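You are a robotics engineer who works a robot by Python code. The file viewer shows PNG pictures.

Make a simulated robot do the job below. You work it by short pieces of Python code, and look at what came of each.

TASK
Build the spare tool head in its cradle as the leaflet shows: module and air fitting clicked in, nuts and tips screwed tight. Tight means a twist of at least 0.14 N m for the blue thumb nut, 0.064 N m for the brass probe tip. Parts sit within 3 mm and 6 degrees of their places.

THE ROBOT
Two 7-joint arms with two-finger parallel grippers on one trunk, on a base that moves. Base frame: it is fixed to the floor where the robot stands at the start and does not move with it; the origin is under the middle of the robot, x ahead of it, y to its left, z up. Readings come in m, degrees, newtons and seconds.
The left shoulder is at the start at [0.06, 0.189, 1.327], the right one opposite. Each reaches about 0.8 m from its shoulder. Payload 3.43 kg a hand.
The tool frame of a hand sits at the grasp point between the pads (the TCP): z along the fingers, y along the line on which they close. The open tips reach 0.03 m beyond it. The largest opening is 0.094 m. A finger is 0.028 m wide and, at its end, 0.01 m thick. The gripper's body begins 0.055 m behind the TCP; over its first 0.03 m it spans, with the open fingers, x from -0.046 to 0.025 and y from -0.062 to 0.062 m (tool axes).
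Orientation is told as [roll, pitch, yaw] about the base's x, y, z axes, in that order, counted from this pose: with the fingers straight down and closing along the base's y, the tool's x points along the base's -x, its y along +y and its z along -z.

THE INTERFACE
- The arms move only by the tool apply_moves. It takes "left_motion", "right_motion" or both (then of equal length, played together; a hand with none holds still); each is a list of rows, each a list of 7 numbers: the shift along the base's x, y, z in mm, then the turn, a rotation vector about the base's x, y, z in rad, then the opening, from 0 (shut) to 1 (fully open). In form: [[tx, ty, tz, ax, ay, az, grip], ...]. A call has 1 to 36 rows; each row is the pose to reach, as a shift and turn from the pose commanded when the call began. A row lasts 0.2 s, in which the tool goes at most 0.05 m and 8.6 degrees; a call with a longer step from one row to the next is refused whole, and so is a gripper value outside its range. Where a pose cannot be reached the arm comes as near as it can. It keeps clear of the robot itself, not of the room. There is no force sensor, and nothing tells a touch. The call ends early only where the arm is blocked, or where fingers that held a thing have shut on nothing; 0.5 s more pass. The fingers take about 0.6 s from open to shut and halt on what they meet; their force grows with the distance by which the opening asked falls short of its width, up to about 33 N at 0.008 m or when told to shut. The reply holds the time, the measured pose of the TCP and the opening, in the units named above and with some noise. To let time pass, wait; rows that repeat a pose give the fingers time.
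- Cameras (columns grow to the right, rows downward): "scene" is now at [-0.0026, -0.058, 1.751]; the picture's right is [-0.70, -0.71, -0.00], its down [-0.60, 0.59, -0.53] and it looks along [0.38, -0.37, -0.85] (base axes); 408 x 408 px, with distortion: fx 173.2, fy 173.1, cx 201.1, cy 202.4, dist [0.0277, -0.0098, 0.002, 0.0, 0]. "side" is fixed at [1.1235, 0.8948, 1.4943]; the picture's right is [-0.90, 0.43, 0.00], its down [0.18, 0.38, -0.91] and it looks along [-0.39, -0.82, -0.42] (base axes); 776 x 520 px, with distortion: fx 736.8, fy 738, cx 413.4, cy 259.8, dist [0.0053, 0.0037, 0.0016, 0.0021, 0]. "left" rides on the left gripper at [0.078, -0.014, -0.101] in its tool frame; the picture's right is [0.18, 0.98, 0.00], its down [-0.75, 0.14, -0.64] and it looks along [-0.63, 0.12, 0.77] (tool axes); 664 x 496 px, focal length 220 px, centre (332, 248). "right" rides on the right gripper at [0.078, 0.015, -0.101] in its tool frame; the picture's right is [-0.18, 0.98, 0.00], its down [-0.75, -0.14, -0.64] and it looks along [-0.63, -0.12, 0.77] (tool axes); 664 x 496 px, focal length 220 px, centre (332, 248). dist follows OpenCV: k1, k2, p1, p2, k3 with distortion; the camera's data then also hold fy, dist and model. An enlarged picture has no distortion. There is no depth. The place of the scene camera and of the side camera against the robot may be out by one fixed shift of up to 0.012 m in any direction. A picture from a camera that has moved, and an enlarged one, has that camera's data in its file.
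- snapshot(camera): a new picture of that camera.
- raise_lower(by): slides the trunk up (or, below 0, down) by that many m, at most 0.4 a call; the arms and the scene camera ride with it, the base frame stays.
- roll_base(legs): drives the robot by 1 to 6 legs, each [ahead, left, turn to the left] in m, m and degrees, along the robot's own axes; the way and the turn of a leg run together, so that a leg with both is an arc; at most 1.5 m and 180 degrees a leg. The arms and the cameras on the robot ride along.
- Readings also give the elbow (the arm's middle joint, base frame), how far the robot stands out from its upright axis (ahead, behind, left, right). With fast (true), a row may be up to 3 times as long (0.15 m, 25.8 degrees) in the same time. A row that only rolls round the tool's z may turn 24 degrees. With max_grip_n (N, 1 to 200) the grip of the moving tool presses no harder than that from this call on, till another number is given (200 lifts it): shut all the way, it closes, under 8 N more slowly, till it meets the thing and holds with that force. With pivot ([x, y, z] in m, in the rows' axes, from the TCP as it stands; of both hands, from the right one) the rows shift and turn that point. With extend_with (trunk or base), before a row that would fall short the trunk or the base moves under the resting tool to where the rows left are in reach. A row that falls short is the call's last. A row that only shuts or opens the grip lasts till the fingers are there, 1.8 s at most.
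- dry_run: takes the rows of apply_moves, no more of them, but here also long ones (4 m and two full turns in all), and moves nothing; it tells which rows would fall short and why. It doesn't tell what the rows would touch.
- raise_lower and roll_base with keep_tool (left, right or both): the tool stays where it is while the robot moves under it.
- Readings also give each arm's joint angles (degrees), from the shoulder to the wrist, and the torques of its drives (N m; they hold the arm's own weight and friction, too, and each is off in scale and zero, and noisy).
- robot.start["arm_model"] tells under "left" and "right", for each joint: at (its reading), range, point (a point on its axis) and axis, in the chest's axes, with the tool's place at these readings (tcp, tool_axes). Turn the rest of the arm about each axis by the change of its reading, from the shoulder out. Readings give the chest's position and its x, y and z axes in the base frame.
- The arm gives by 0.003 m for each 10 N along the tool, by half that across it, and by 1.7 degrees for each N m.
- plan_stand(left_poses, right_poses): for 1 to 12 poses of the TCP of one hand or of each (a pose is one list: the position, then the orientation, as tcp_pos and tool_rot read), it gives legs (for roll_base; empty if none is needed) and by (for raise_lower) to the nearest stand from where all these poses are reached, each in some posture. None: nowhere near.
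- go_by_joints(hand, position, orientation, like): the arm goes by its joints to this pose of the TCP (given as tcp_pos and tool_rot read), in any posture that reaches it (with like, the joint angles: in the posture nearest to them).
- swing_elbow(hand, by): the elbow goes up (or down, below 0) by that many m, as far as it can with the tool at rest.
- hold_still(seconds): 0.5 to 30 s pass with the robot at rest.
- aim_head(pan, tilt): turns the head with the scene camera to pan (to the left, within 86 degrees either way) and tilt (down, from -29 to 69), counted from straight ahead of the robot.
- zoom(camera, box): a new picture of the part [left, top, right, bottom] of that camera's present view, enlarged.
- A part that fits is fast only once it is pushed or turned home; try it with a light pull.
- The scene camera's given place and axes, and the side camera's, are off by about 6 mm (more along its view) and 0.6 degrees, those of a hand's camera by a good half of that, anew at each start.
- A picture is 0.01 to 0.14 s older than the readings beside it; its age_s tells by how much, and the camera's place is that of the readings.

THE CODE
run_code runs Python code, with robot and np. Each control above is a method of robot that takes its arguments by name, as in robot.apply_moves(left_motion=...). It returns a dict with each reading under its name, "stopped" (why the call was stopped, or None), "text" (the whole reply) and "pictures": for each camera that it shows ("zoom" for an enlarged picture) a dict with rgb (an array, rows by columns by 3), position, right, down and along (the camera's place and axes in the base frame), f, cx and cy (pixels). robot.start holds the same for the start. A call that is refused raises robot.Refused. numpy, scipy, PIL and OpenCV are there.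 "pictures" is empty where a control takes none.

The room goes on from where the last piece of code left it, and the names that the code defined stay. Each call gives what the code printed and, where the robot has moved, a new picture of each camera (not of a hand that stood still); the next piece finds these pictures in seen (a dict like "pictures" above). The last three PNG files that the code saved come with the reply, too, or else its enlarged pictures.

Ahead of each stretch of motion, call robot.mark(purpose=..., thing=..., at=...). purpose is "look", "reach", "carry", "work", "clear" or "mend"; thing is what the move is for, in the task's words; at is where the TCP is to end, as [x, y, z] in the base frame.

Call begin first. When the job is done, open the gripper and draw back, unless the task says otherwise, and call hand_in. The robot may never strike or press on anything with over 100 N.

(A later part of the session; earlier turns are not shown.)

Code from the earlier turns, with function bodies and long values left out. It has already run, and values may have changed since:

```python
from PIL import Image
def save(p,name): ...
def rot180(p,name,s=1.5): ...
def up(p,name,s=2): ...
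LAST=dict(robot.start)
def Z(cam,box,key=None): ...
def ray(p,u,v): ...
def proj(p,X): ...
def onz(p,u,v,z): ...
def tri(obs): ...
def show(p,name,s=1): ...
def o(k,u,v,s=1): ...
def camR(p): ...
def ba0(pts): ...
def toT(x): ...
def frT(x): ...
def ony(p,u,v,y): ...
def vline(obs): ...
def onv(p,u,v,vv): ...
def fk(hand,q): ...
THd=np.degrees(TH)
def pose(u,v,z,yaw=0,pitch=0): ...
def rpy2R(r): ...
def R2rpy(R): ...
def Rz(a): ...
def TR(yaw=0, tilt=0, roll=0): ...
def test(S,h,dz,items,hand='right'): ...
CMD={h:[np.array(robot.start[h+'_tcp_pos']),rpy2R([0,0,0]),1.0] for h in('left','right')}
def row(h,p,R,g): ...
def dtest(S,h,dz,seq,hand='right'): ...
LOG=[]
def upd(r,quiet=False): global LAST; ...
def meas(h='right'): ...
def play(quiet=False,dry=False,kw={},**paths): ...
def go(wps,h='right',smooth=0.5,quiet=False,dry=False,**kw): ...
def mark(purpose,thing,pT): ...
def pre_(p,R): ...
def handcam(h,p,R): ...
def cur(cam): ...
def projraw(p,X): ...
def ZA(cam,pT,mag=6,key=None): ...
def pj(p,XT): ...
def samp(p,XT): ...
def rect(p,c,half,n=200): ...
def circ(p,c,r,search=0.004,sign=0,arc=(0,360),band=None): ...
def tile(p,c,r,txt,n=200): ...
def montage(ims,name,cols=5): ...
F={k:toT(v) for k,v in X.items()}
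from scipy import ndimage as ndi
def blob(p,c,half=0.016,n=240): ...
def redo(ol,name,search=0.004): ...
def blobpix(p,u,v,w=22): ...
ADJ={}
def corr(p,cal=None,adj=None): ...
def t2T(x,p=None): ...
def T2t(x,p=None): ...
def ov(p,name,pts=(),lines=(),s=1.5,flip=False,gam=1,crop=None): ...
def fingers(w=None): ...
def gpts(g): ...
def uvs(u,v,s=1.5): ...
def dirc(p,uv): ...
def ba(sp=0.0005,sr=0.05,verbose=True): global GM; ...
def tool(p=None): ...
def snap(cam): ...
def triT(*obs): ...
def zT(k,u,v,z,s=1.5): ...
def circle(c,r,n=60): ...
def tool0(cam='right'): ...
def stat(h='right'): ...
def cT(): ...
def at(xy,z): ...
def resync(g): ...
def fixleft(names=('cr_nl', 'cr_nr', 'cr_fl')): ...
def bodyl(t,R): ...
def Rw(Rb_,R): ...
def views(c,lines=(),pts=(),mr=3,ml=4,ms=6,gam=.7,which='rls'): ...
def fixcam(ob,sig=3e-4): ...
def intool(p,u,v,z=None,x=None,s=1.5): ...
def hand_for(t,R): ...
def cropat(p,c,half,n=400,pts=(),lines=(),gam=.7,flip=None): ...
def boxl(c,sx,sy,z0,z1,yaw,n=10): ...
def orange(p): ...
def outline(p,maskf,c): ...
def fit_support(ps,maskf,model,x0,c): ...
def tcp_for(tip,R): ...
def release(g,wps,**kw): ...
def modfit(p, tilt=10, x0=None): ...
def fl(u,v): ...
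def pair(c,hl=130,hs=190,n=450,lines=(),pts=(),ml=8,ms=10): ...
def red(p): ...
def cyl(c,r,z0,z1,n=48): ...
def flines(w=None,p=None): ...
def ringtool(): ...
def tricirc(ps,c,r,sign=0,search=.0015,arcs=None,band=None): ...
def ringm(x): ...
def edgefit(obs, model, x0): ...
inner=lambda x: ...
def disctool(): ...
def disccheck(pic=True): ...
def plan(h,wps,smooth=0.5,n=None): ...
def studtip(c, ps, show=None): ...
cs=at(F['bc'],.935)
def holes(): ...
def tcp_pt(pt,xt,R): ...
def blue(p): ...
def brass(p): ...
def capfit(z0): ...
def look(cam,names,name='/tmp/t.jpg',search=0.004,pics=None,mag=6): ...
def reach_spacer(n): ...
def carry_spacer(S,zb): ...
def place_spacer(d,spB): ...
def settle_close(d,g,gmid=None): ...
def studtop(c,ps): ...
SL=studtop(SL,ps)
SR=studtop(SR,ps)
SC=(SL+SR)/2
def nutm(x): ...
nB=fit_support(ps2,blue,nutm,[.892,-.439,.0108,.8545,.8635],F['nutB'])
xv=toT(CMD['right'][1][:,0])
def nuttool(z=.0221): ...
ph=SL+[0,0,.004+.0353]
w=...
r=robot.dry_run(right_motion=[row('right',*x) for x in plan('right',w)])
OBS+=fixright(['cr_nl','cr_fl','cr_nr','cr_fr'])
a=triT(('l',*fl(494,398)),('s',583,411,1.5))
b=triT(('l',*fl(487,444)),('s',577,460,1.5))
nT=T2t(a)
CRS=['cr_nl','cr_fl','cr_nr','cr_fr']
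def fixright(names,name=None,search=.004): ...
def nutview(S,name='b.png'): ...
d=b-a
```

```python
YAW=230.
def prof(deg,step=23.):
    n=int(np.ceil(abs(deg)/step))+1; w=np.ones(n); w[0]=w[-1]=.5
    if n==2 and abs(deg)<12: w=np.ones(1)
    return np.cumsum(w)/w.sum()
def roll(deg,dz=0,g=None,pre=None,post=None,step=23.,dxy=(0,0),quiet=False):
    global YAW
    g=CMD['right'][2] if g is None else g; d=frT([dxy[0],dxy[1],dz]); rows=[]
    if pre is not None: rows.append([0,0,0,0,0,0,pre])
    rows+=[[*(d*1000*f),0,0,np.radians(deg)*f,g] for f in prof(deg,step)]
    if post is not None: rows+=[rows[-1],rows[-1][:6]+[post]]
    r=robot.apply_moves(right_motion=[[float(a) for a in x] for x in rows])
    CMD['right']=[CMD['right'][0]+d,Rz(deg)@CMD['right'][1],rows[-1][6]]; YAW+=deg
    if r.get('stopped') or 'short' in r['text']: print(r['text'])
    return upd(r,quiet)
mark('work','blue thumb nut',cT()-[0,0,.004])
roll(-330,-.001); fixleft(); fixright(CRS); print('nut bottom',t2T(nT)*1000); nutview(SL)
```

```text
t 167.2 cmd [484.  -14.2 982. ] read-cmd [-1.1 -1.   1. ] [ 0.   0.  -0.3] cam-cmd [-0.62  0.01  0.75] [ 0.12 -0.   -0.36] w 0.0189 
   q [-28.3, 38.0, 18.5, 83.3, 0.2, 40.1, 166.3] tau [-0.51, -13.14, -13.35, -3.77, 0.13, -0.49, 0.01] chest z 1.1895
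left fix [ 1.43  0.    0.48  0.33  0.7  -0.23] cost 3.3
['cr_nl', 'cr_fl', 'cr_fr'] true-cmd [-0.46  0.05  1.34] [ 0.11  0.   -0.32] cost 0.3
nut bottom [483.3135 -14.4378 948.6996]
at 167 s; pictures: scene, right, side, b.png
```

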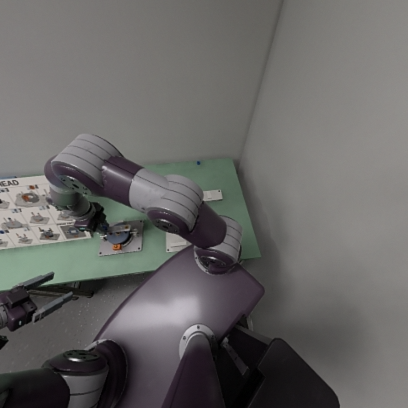

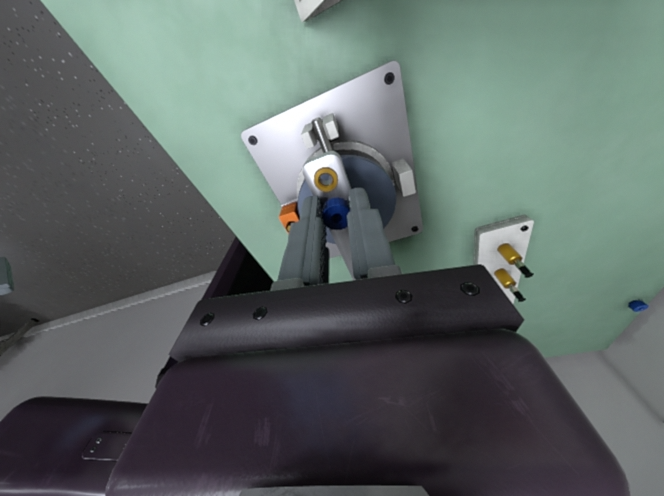

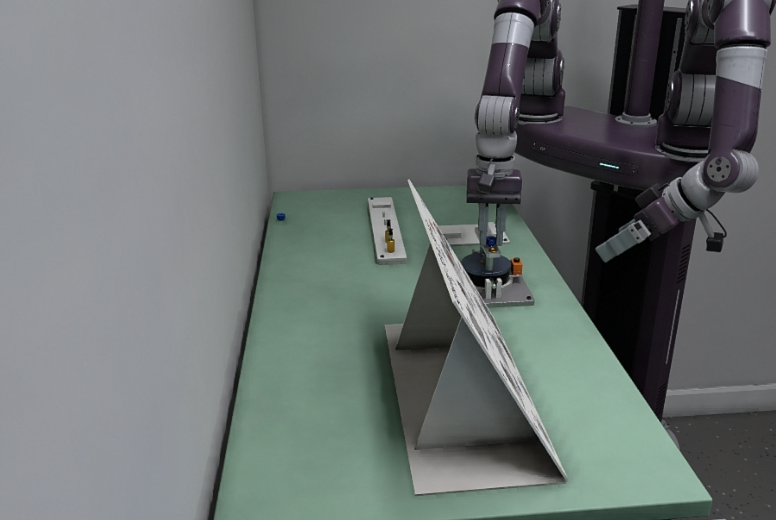

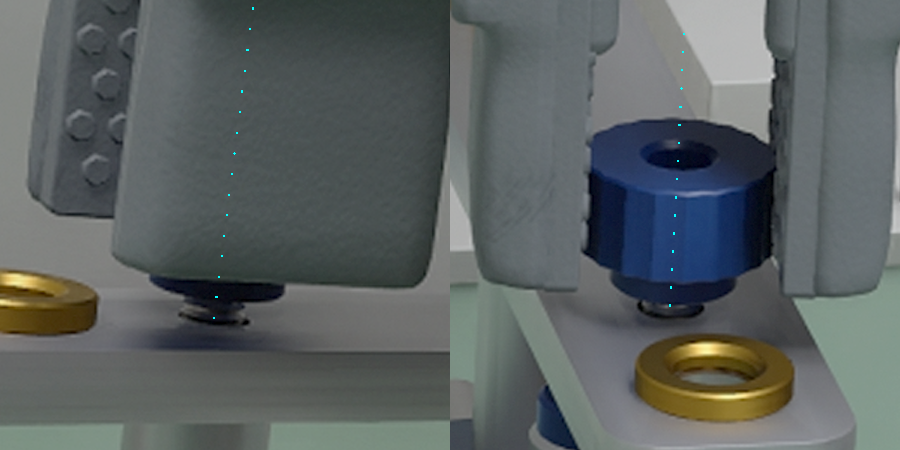

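```python
def nutz(S,z0):
    p=ZA('side',at(S,z0),12); zs=z0+np.arange(-.003,.003,.00005); a=np.radians(np.arange(215,300,4)); D=np.c_[np.cos(a),np.sin(a),0*a]
    sc=[np.mean([blue({'rgb':samp(p,at(S,z)+D*.0099)})]) for z in zs]; i=np.argmax(np.array(sc)<.5); return round(zs[i]*1000,2)
print('nut top',nutz(SL,.9617))
roll(330,0,.30,pre=.30,post=.16); roll(-330,-.0011); fixleft(); fixright(CRS); print('nut top',nutz(SL,.9607)); nutview(SL)
```

```text
nut top 959.9
t 172.1 cmd [484.  -14.2 982. ] read-cmd [-0.2 -0.7 -0.8] [-0.1 -0.2  0.3] cam-cmd [-0.8  -0.51 -0.14] [-0.24 -0.05  0.16] w 0.0193 
   q [-28.5, 37.8, 20.4, 82.0, -0.2, 40.0, -163.7] tau [-0.34, -13.85, -15.05, -4.31, 0.08, -0.22, -0.07] chest z 1.1922
t 175.7 cmd [484.  -14.2 980.9] read-cmd [-1.   0.9  0.3] [-0.2  0.3 -0. ] cam-cmd [-0.27 -2.11 -0.23] [-0.2   0.2  -0.02] w 0.0193 
   q [-28.3, 37.3, 21.9, 80.7, 0.2, 40.4, 165.9] tau [-0.2, -14.57, -15.5, -4.67, 0.06, -0.27, -0.07] chest z 1.1922
left fix [ 1.38  0.07  0.43  0.39  0.73 -0.23] cost 3.2
['cr_nl', 'cr_fl', 'cr_fr'] true-cmd [-0.18 -0.04  0.02] [-0.18  0.2   0.03] cost 2.2
nut top 961.45
at 176 s; pictures: scene, side, b.png
```

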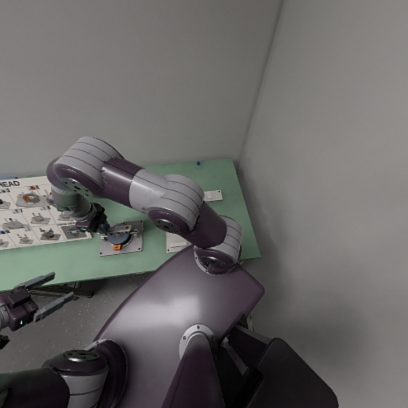

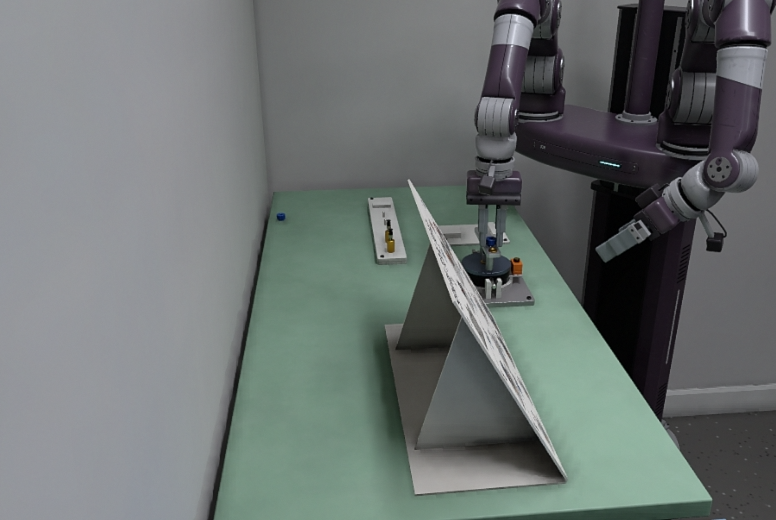

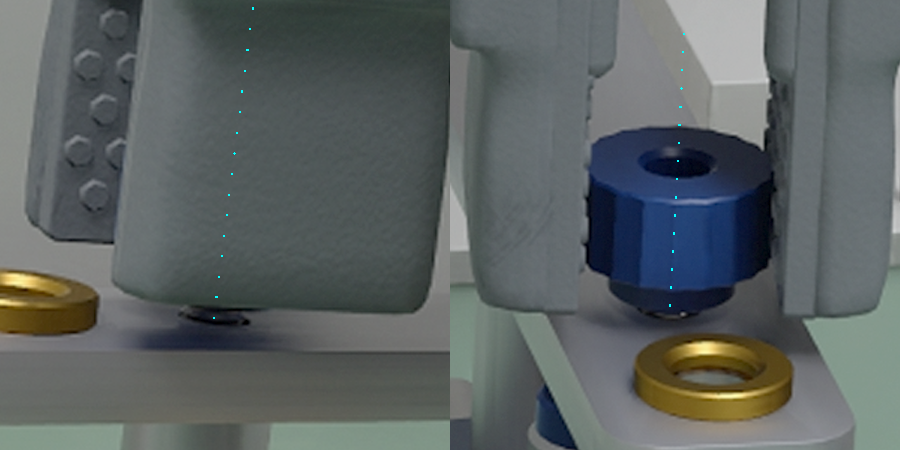

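```python
def nutz(S,z0):
    p=ZA('side',at(S,z0),12); zs=z0+np.arange(-.003,.003,.00004); a=np.radians(np.arange(232,284,2)); D=np.c_[np.cos(a),np.sin(a),0*a]
    G=np.array([samp(p,at(S,z)+D*.0099)[:,0].mean() for z in zs]); i=np.argmax(ndi.gaussian_filter1d(G,2,order=1)); return round(zs[i]*1000,2)
print('nut top',nutz(SL,.9607))
def stroke(deg=330,dz=.00092,go_=.30,gc=.16,back=330):
    roll(back,dz,go_,pre=go_,post=gc,quiet=True); roll(-deg,-dz)
stroke(); print('nut top',nutz(SL,.960))
if abs(LAST['right_joint torques'][6])<.15:
    stroke(); print('nut top',nutz(SL,.9595))
fixleft(); fixright(CRS); nutview(SL)
```

```text
nut top 961.74
t 184.5 cmd [484.  -14.2 980.9] read-cmd [-0.3  1.   0.8] [ 0.   0.2 -0. ] cam-cmd [-1.07 -0.73  0.7 ] [-0.02  0.14 -0.12] w 0.0189 
   q [-28.3, 37.1, 22.1, 80.6, 0.3, 40.2, 166.0] tau [0.86, -13.4, -12.66, -2.92, -0.19, 0.0, 0.03] chest z 1.1922
nut top 960.76
t 192.8 cmd [484.  -14.2 980.9] read-cmd [-1.   0.7  1.3] [ 0.1  0.2 -0.1] cam-cmd [-0.26  0.24  1.44] [ 0.16  0.08 -0.23] w 0.0189 
   q [-28.2, 35.9, 24.4, 79.2, 0.4, 40.3, 165.8] tau [1.29, -12.25, -13.05, -3.24, -0.39, 0.3, -0.03] chest z 1.1926
nut top 959.82
left fix [ 1.44 -0.05  0.55  0.41  0.68 -0.23] cost 3.5
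['cr_nl', 'cr_fl', 'cr_fr'] true-cmd [-0.19  0.75  0.61] [ 0.2   0.11 -0.11] cost 1.4
at 193 s; pictures: scene, side, b.png
```

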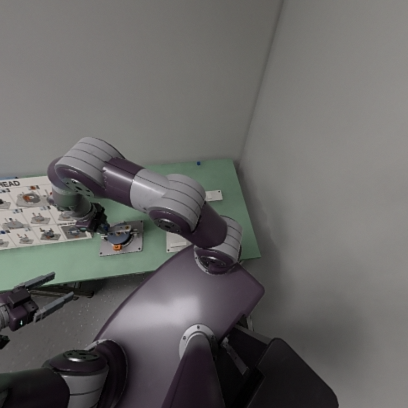

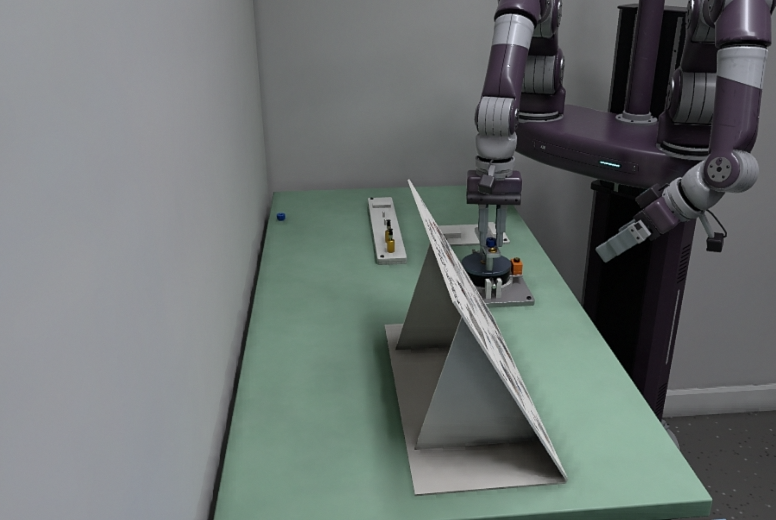

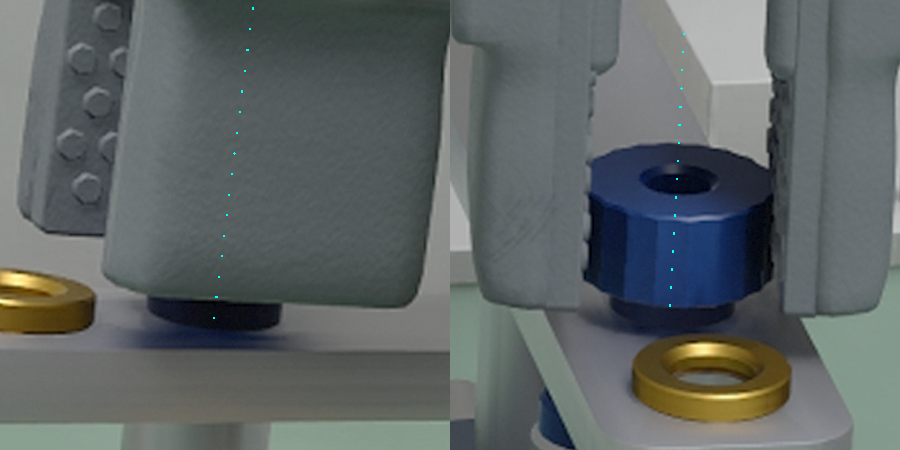

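```python
def t7(): return LAST['right_joint torques'][6]
T0=np.mean([l['right_joint torques'][6] for l in LOG]); print('free torque',T0,np.std([l['right_joint torques'][6] for l in LOG]))
roll(330,.0004,.30,pre=.30,post=.16,quiet=True)
tot=0
for st in[70]+[20]*13:
    roll(-st,-st/360*.001*(tot<130),quiet=True); tot+=st; print(tot,'tau7',t7(),'w',LAST['right_grip_width'],'yaw err',round((LAST['right_tool_rot'][2]-THd-YAW+180)%360-180,2))
    if abs(t7()-T0)>.13 or LAST['stopped']: break
stat(); fixleft(); fixright(CRS); nutview(SL)
```

```text
free torque -0.018414634146341462 0.05090568783676775
70 tau7 -0.01 w 0.0191 yaw err 0.07
90 tau7 -0.06 w 0.0191 yaw err -0.13
110 tau7 0.06 w 0.0191 yaw err -0.23
130 tau7 0.11 w 0.0192 yaw err 0.17
150 tau7 0.12 w 0.019 yaw err 0.27
t 202.0 cmd [484.  -14.2 980.9] read-cmd [-0.6  0.7 -0.1] [-0.1  0.   0.3] cam-cmd [-0.42  1.43 -0.01] [-0.19 -0.15  0.17] w 0.019 
   q [-28.5, 35.8, 25.2, 78.3, -0.3, 40.9, -13.7] tau [-0.23, -14.24, -14.64, -3.83, 0.08, -0.14, 0.12] chest z 1.1933
left fix [ 1.42  0.02  0.49  0.3   0.78 -0.15] cost 3.2
['cr_nl', 'cr_fr'] true-cmd [-0.22  1.24  0.09] [-0.21 -0.17  0.25] cost 0.6
at 202 s; pictures: scene, right, side, b.png
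```

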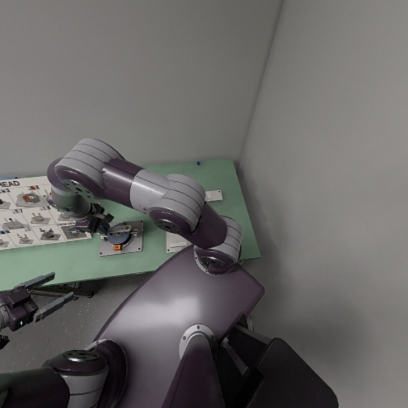

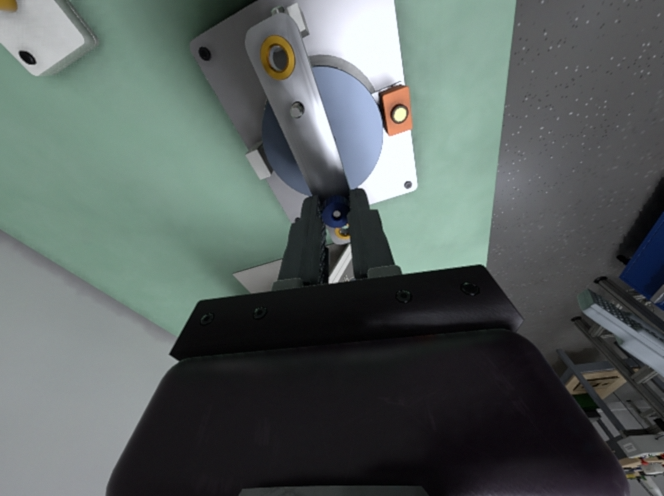

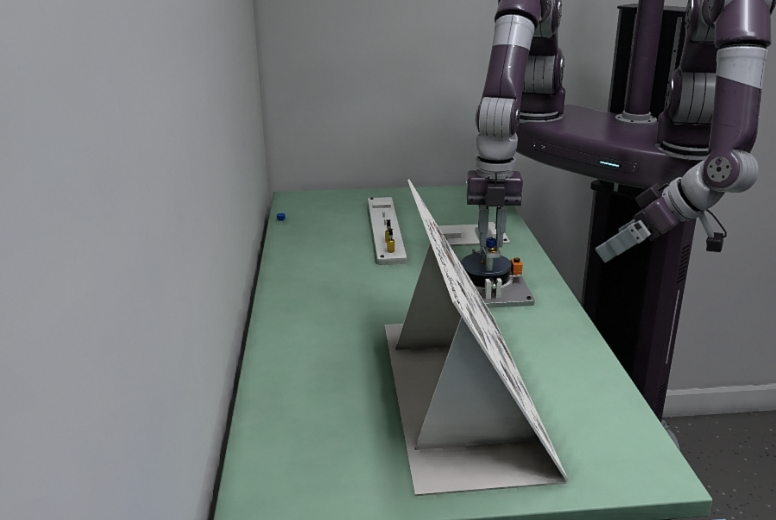

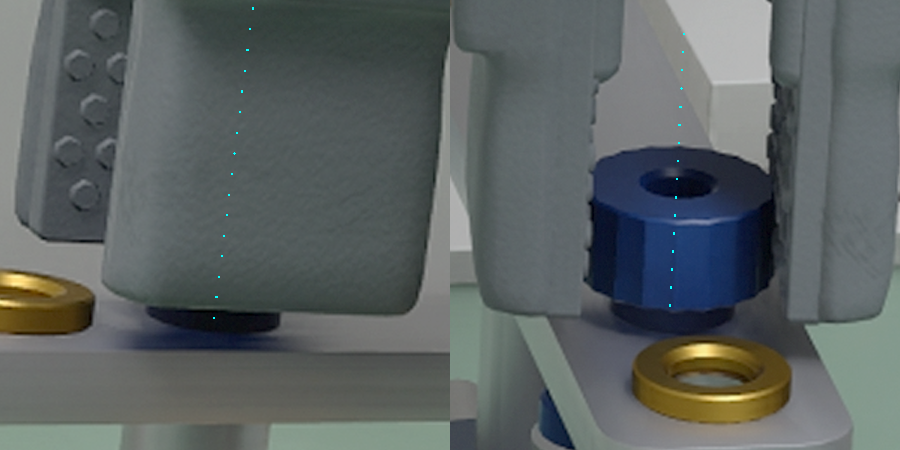

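```python
def nutimg(z=.0215): return Image.fromarray((255*(rect_t(z)/255.)**.5).astype(np.uint8))
def rect_t(z,half=.013,n=260):
    p=ZA('right',t2T([0,0,z]),6); g=np.linspace(half,-half,n); G=np.zeros((n,n,3)); G[...,0]=g[:,None]; G[...,1]=-g[None,:]; G[...,2]=z
    return samp(p,t2T(G)).astype(np.uint8)
def rep(tot): print(tot,'tau7',t7(),'w',LAST['right_grip_width'],'yaw err',round((LAST['right_tool_rot'][2]-THd-YAW+180)%360-180,2),LAST['right_joint torques'][:6])
ims=[nutimg()]
for i in range(4):
    roll(-12,0,.10,quiet=True); tot+=12; rep(tot); ims.append(nutimg())
    if t7()-T0>.27 or LAST['stopped']: break
montage(ims,'a.png',5); fixleft(); nutview(SL)
```

```text
162 tau7 0.08 w 0.0184 yaw err 0.07 [-0.01, -14.06, -13.92, -3.37, 0.1, 0.16]
174 tau7 0.16 w 0.0185 yaw err 0.27 [-0.27, -16.7, -17.77, -4.79, 0.02, 0.15]
186 tau7 0.32 w 0.0186 yaw err 0.37 [1.33, -15.06, -16.69, -4.82, -0.17, -0.03]
left fix [ 1.43 -0.02  0.46  0.28  0.76 -0.17] cost 3.1
at 205 s; pictures: scene, right, side, a.png, b.png
```

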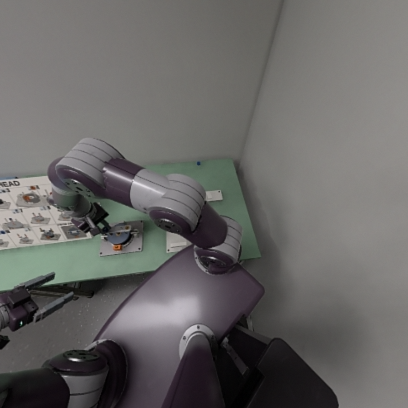

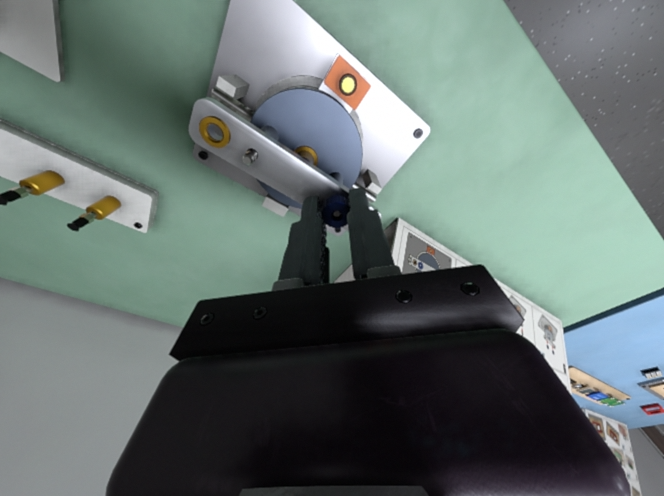

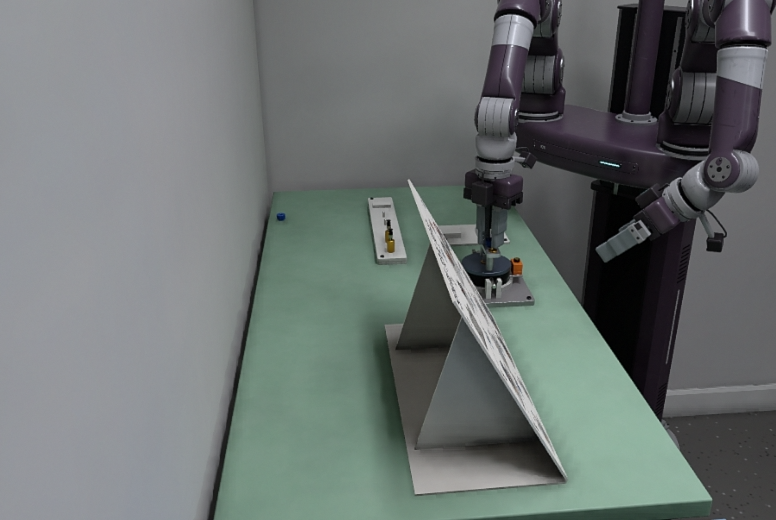

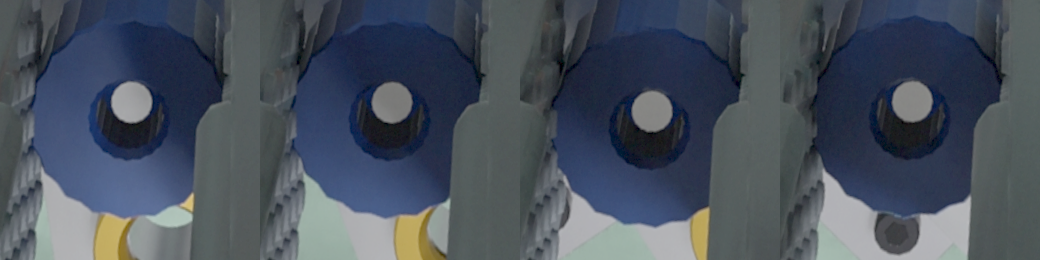

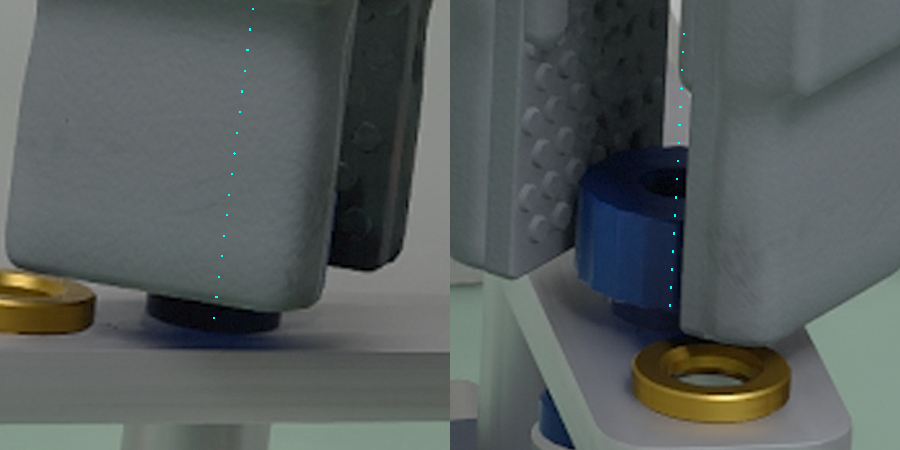

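```python
mark('clear','blue thumb nut',at(cT(),1.003)); release(.37,[(at(cT(),1.003),None,None,.1)])
RB_=TR(0,14); pB_=tcp_for(at(nB,.8575)+[.0008,0,0],RB_); mark('reach','blue thumb nut',pB_)
w=[([.58,-.13,1.0],TR(30,3),None,.2),(pB_+[-.025,.01,.042],RB_,None,.21),(pB_+[0,0,.02],None,None,.1),(pB_+[0,0,.004],None,None,.06)]
r=robot.dry_run(right_motion=[row('right',*x) for x in plan('right',w)]); print(r['text']); assert 'every row' in r['text']
go(w); fixleft()
F['nB']=at(nB,.8637); p=ZA('right',F['nB'],5,'r'); x=fit_support([p],blue,lambda x:np.concatenate(cyl(x[:2],.0100,.8548,.8637)+cyl(x[:2],.0066,.8505,.8548)),[nB[0],nB[1]],F['nB']); print((x-nB[:2])*1000,T2t(at(x,.8637))*1000)
ov(p,'a.png',[],cyl(x[:2],.0100,.8548,.8637,24),gam=.6)
montage([pair(F['nB'],70,130,450,lines=flines(),ml=10,ms=12)[1]]+pair(at(SC,.955),200,250,450,ml=8,ms=10),'b.png',3)
```

```text
t 207.2 cmd [ 484.   -14.2 1003. ] read-cmd [ 1.2  0.7 -0.6] [-0.3  0.4 -0.1] cam-cmd [-0.17  1.5   0.24] [-0.4   0.39 -0.13] w 0.0347 
   q [-28.2, 33.8, 24.0, 78.5, 0.2, 44.0, 22.1] tau [-0.32, -13.58, -14.2, -3.91, -0.03, -0.08, -0.03] chest z 1.192
every row is in reach
t 212.3 cmd [ 885.4 -438.2  890.6] read-cmd [-0.2  2.  -0.2] [-0.2  0.2  0.2] cam-cmd [-0.46  0.63 -0.52] [-0.16  0.28  0.28] w 0.0347 
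   q [38.7, 66.4, 16.3, 48.5, 0.1, 34.9, -1.2] tau [-0.4, -17.24, -15.37, -4.22, -0.09, -0.28, 0.04] chest z 1.1916
left fix [-0.3   0.65 -1.02 -0.24  0.07 -0.82] cost 2.6
fit [ 0.8902 -0.4393] rms px 1.88
[-1.6635 -1.0765] [ 1.1665 -1.6633 26.8819]
at 212 s; pictures: scene, right, side, a.png, b.png
```

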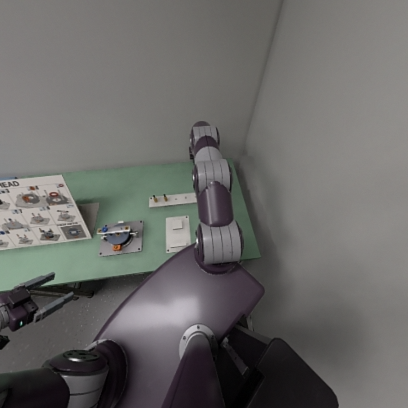

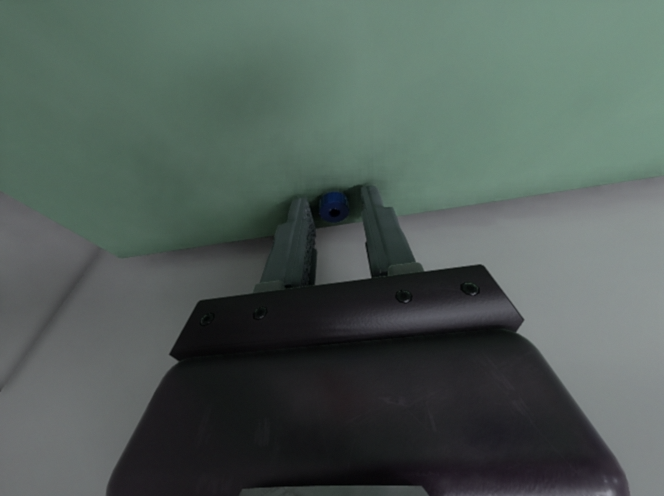

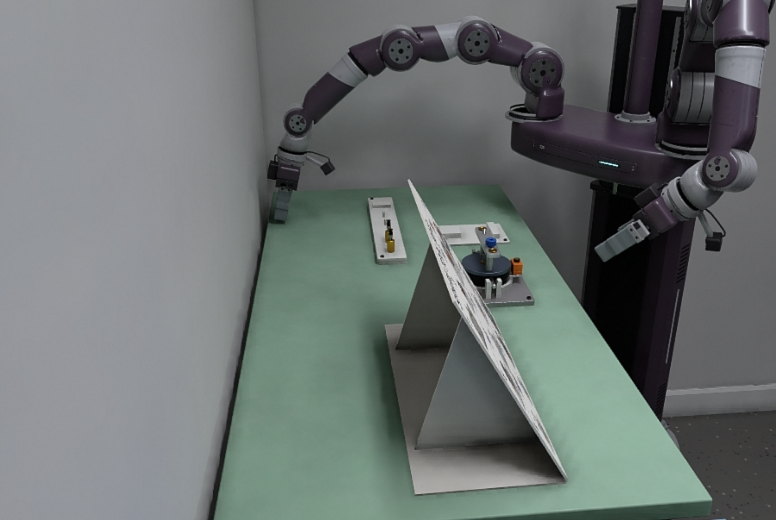

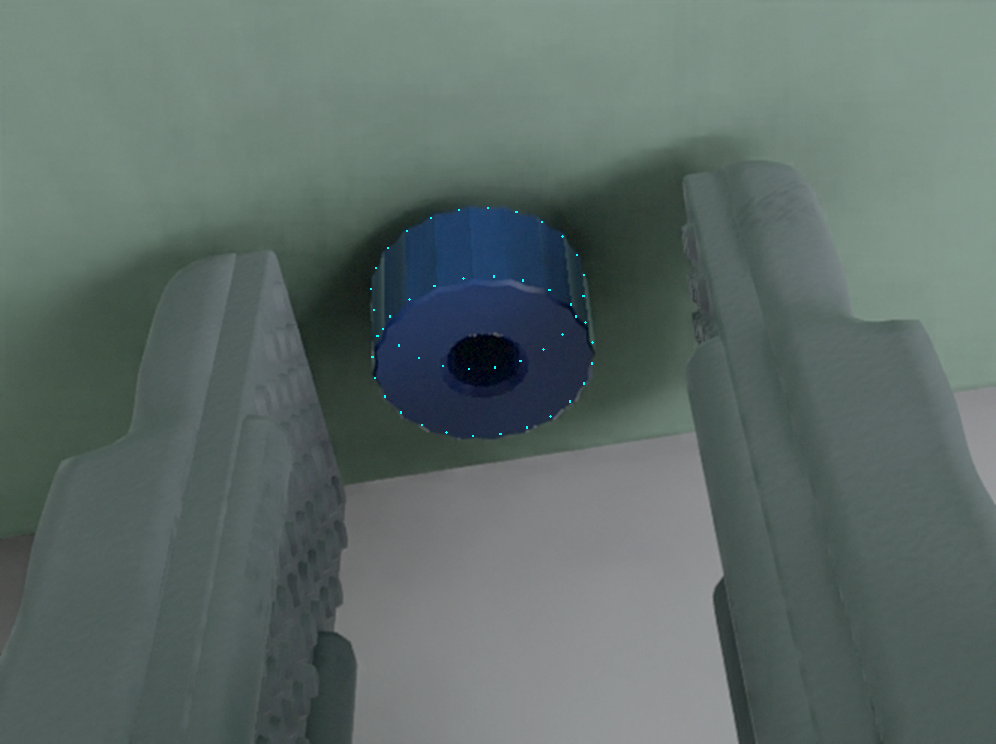

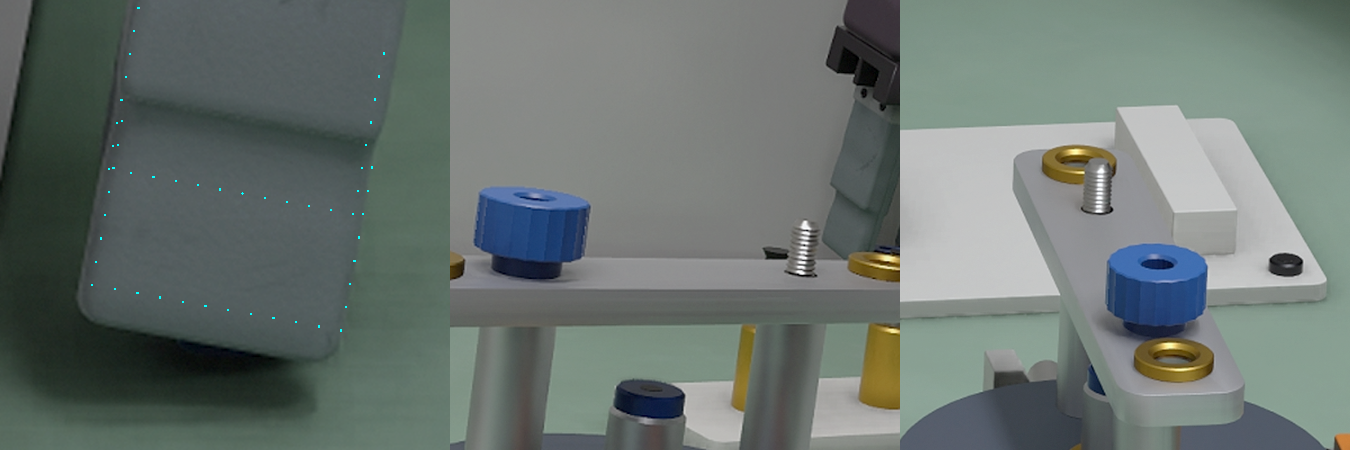

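```python
ps=[ZA('left',cs,6,'l'),ZA('side',cs,8,'s')]; SR=studtop(SR+[0,.0008,0],ps)
settle_close(np.array([-.001,-.0017,-.0037]),.14,.29); assert .018<LAST['right_grip_width']<.021
nT=np.array([.0029,0,.0364]); Rp=TR(90,14); ph=tcp_pt(SR+[0,0,.004],nT,Rp); mark('carry','blue thumb nut',ph-[0,0,.011])
w=[(cT()+[-.014,0,.04],TR(2,14),None,.1),([.70,-.27,.985],TR(45,14),None,.2),(at(ph,1.012),Rp,None,.2),(ph,None,None,.05)]
r=robot.dry_run(right_motion=[row('right',*x) for x in plan('right',w)]); print(r['text']); assert 'every row' in r['text']
go(w); fixleft(); OBS+=fixright(CRS); print((SR-t2T(nT))*1000)
views(SR+[0,0,.008],[np.linspace(SR,SR+[0,0,.02],11)],ml=10,ms=12,which='ls')
```

```text
stud [483.09 -76.14]
t 213.8 cmd [ 884.4 -439.9  886.9] read-cmd [-0.5 -0.2 -0.9] [0.2 0.  0.2] cam-cmd [0.11 1.3  0.04] [ 0.17 -0.14  0.23] w 0.0188 
   q [39.2, 66.1, 17.0, 49.1, 1.1, 33.6, -2.4] tau [-0.26, -17.06, -15.81, -4.65, -0.03, -0.29, -0.02] chest z 1.1916
every row is in reach
t 218.8 cmd [483.1 -82.1 997. ] read-cmd [1.6 2.  1.3] [ 0.1 -0.  -0. ] cam-cmd [1.4  2.5  1.85] [ 0.07  0.1  -0.01] w 0.0188 
   q [-20.5, 12.4, 41.4, 96.1, 22.8, 19.3, -52.6] tau [-0.07, -10.14, -13.31, -3.47, -0.05, -0.18, 0.06] chest z 1.1921
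left fix [-0.56  0.63  0.61 -0.82  0.24  0.03] cost 1.9
['cr_nl', 'cr_nr', 'cr_fr'] true-cmd [2.28 2.39 0.87] [0.04 0.02 0.03] cost 4.3
[-2.2632 -2.419  -4.8753]
at 219 s; pictures: scene, right, side, b.png, c.png
```

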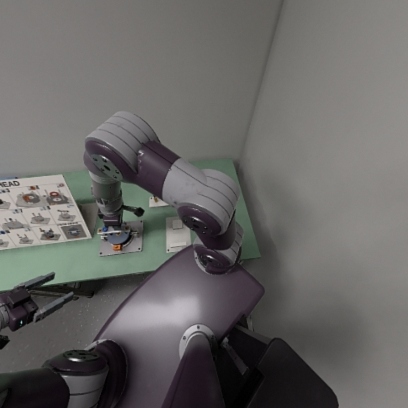

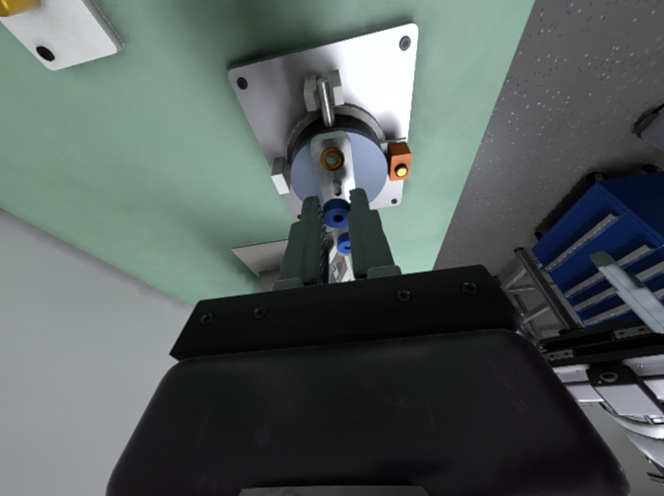

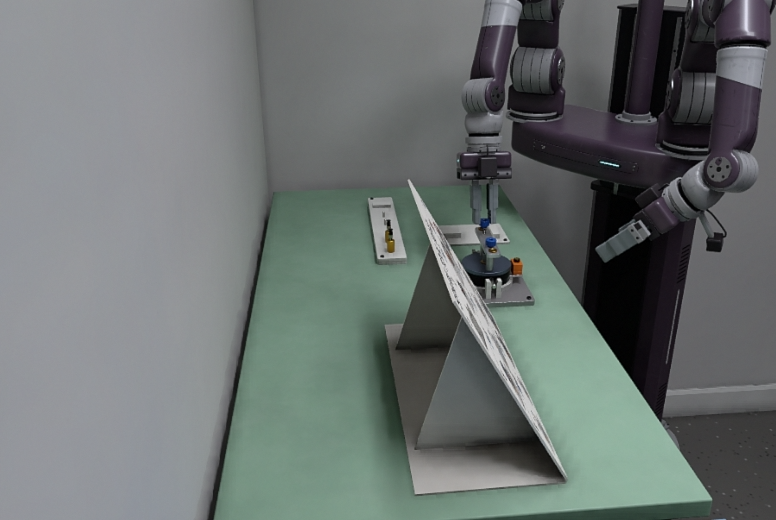

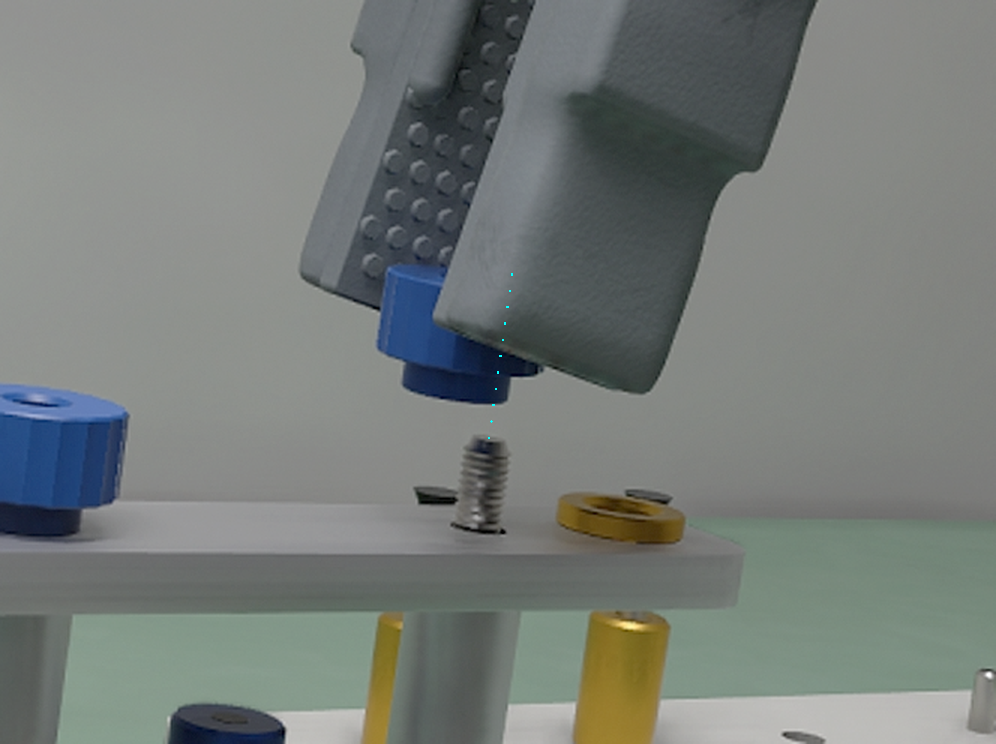

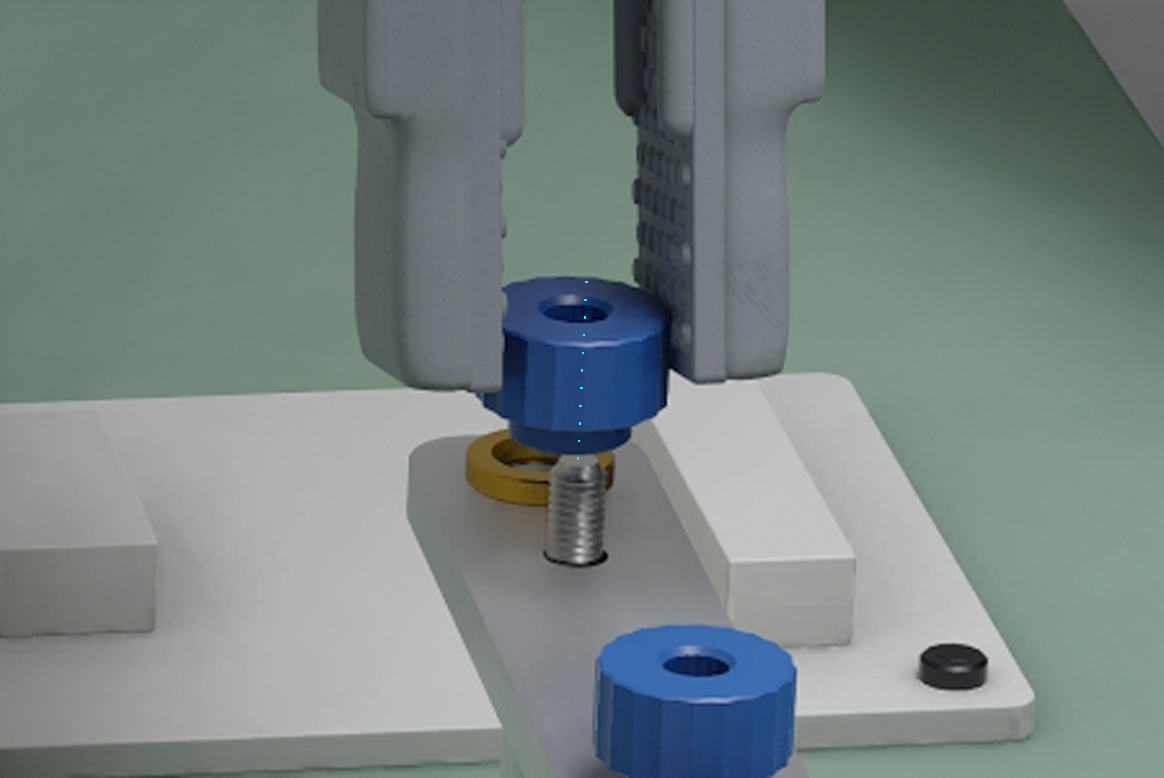

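```python
a=triT(('l',*fl(455,395)),('s',570,430,1.5)); b=triT(('l',*fl(487,438)),('s',578,458,1.5))
print(a,b,SR)
nT=T2t(a); print(nT)
print(tool()[0], cT())
import inspect
```

```text
[485.05 -71.9  961.76] [0.2, 0.2]
[483.12 -76.08 956.9 ] [0.11, 0.11]
[ 0.485  -0.0719  0.9618] [ 0.4831 -0.0761  0.9569] [ 0.4831 -0.0761  0.957 ]
[0.0012 0.0003 0.0369]
[ 0.4854 -0.0797  0.9978] [ 0.4831 -0.0821  0.997 ]
at 219 s; pictures: none, as the robot has not moved
```

```python
mark('carry','blue thumb nut',cT()+[-.0019,-.0042,-.012])
go([(cT()+[-.0020,-.0043,-.003],None,None,.02)])
fixright(CRS); fixleft()
print((SR-t2T(nT))*1000)
views(SR,pts=[t2T(nT),SR],ml=8,ms=10,which='ls')
```

```text
t 219.8 cmd [481.1 -86.4 994. ] read-cmd [ 0.3  1.5 -1.5] [ 0.1 -0.  -0. ] cam-cmd [ 0.72  2.25 -0.23] [ 0.07  0.04 -0.01] w 0.0188 
   q [-20.5, 11.6, 42.7, 96.8, 24.1, 18.3, -53.8] tau [-0.28, -10.38, -13.23, -3.15, -0.01, -0.25, 0.0] chest z 1.1921
['cr_nl', 'cr_nr', 'cr_fr'] true-cmd [ 0.69  1.8  -0.28] [ 0.04 -0.   -0.04] cost 2.6
left fix [-0.55  0.65  0.51 -0.78  0.3   0.05] cost 1.8
[ 1.5998  0.6617 -0.6493]
at 220 s; pictures: scene, right, side, b.png, c.png
```

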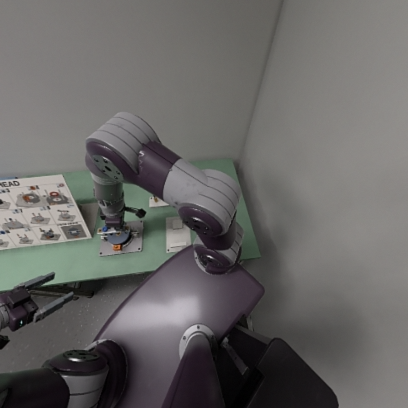

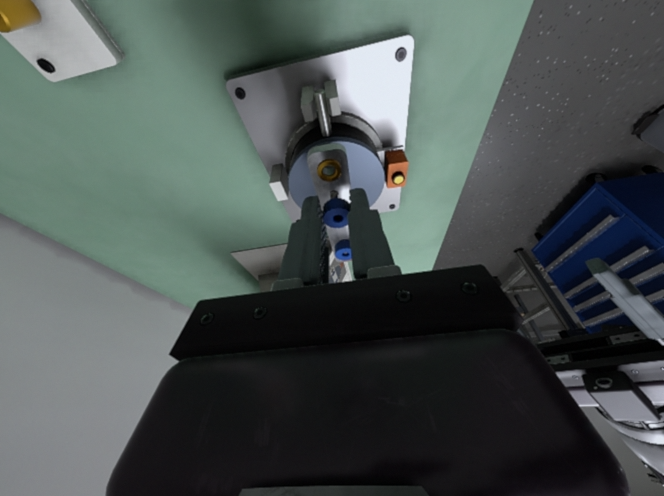

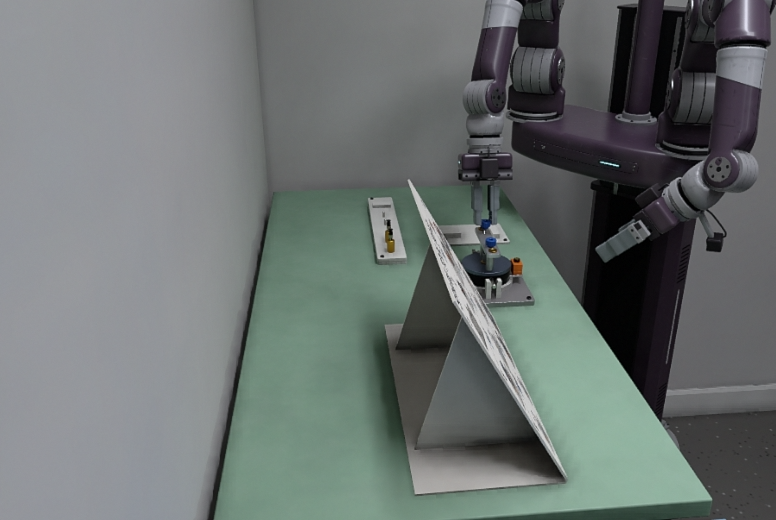

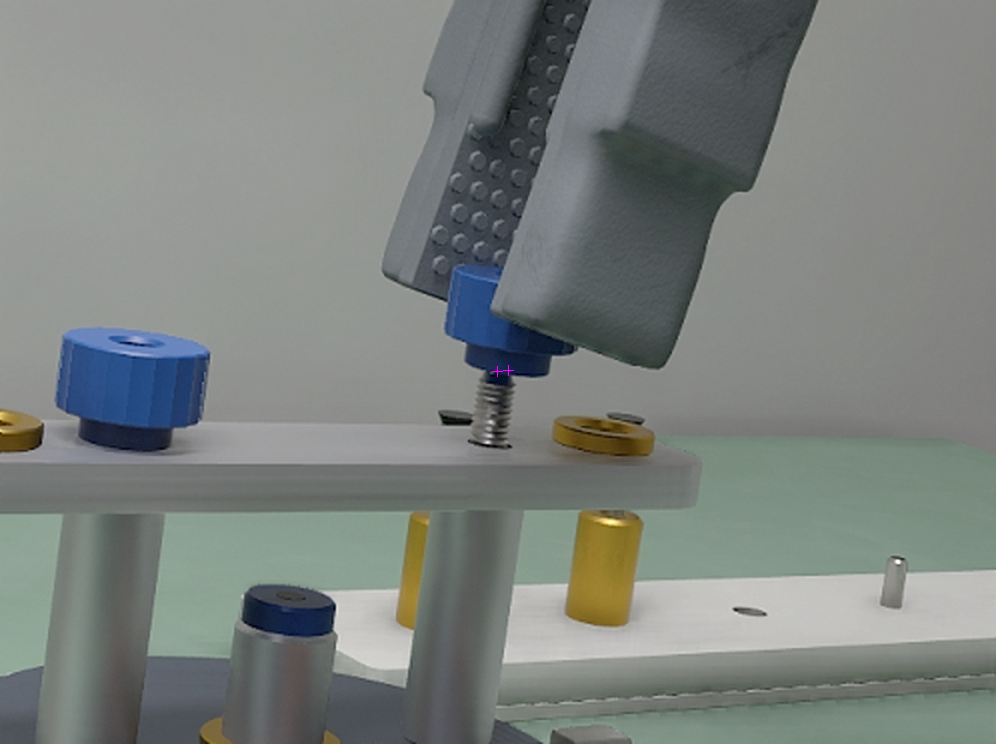

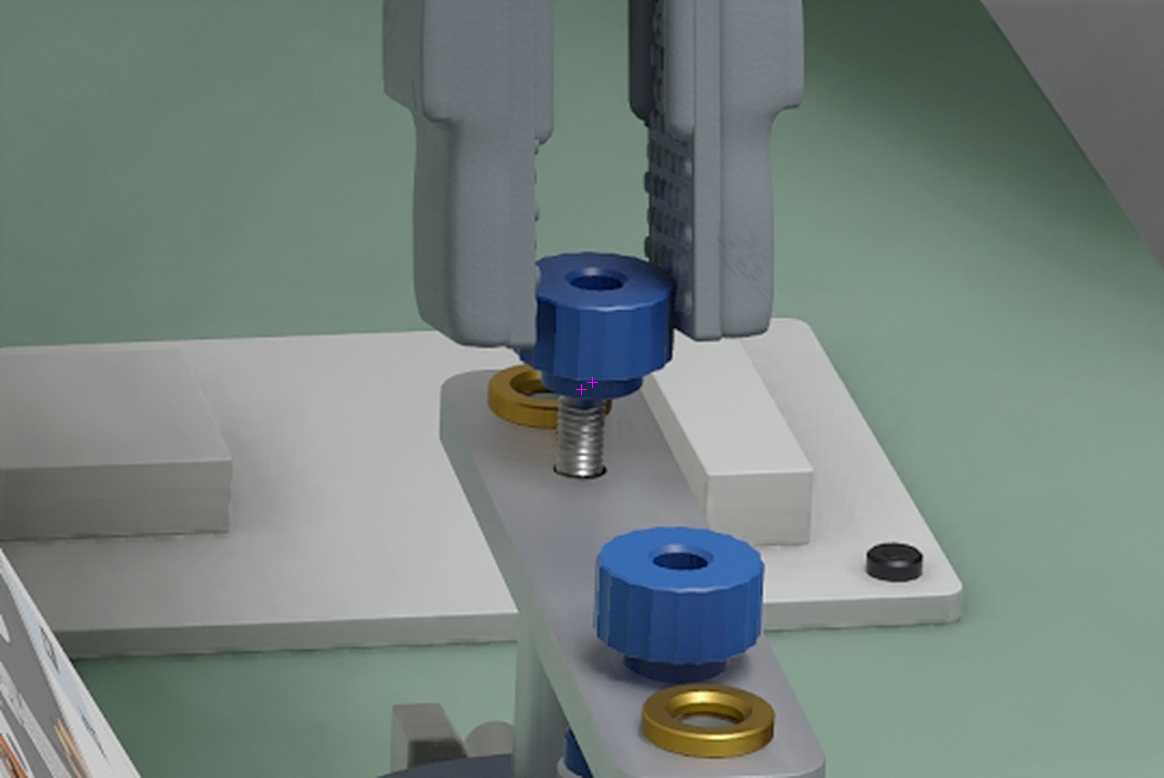

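```python
p0=cT()
play(right=[(frT(p0+[.0015,.0008,0]),CMD['right'][1],.14),(frT(p0+[.0015,.0008,-.0008]),CMD['right'][1],.14)])
fixright(CRS); fixleft()
print((SR-t2T(nT))*1000)
views(SR,pts=[t2T(nT),SR],ml=8,ms=10,which='ls')
```

```text
t 220.5 cmd [482.6 -85.6 993.2] read-cmd [-0.2  0.2 -1.5] [ 0.1 -0.  -0. ] cam-cmd [-0.05  1.06 -0.47] [-0.    0.13  0.04] w 0.0188 
   q [-20.4, 12.0, 42.8, 96.5, 24.2, 18.2, -54.1] tau [-0.43, -10.38, -12.89, -3.03, 0.1, -0.28, -0.05] chest z 1.1921
['cr_nl', 'cr_nr', 'cr_fr'] true-cmd [ 0.7   1.44 -1.18] [-0.02  0.06  0.  ] cost 3.8
left fix [-0.47  0.63  0.54 -0.83  0.19  0.06] cost 1.6
[0.1369 0.2559 1.0571]
at 221 s; pictures: scene, side, b.png, c.png
```

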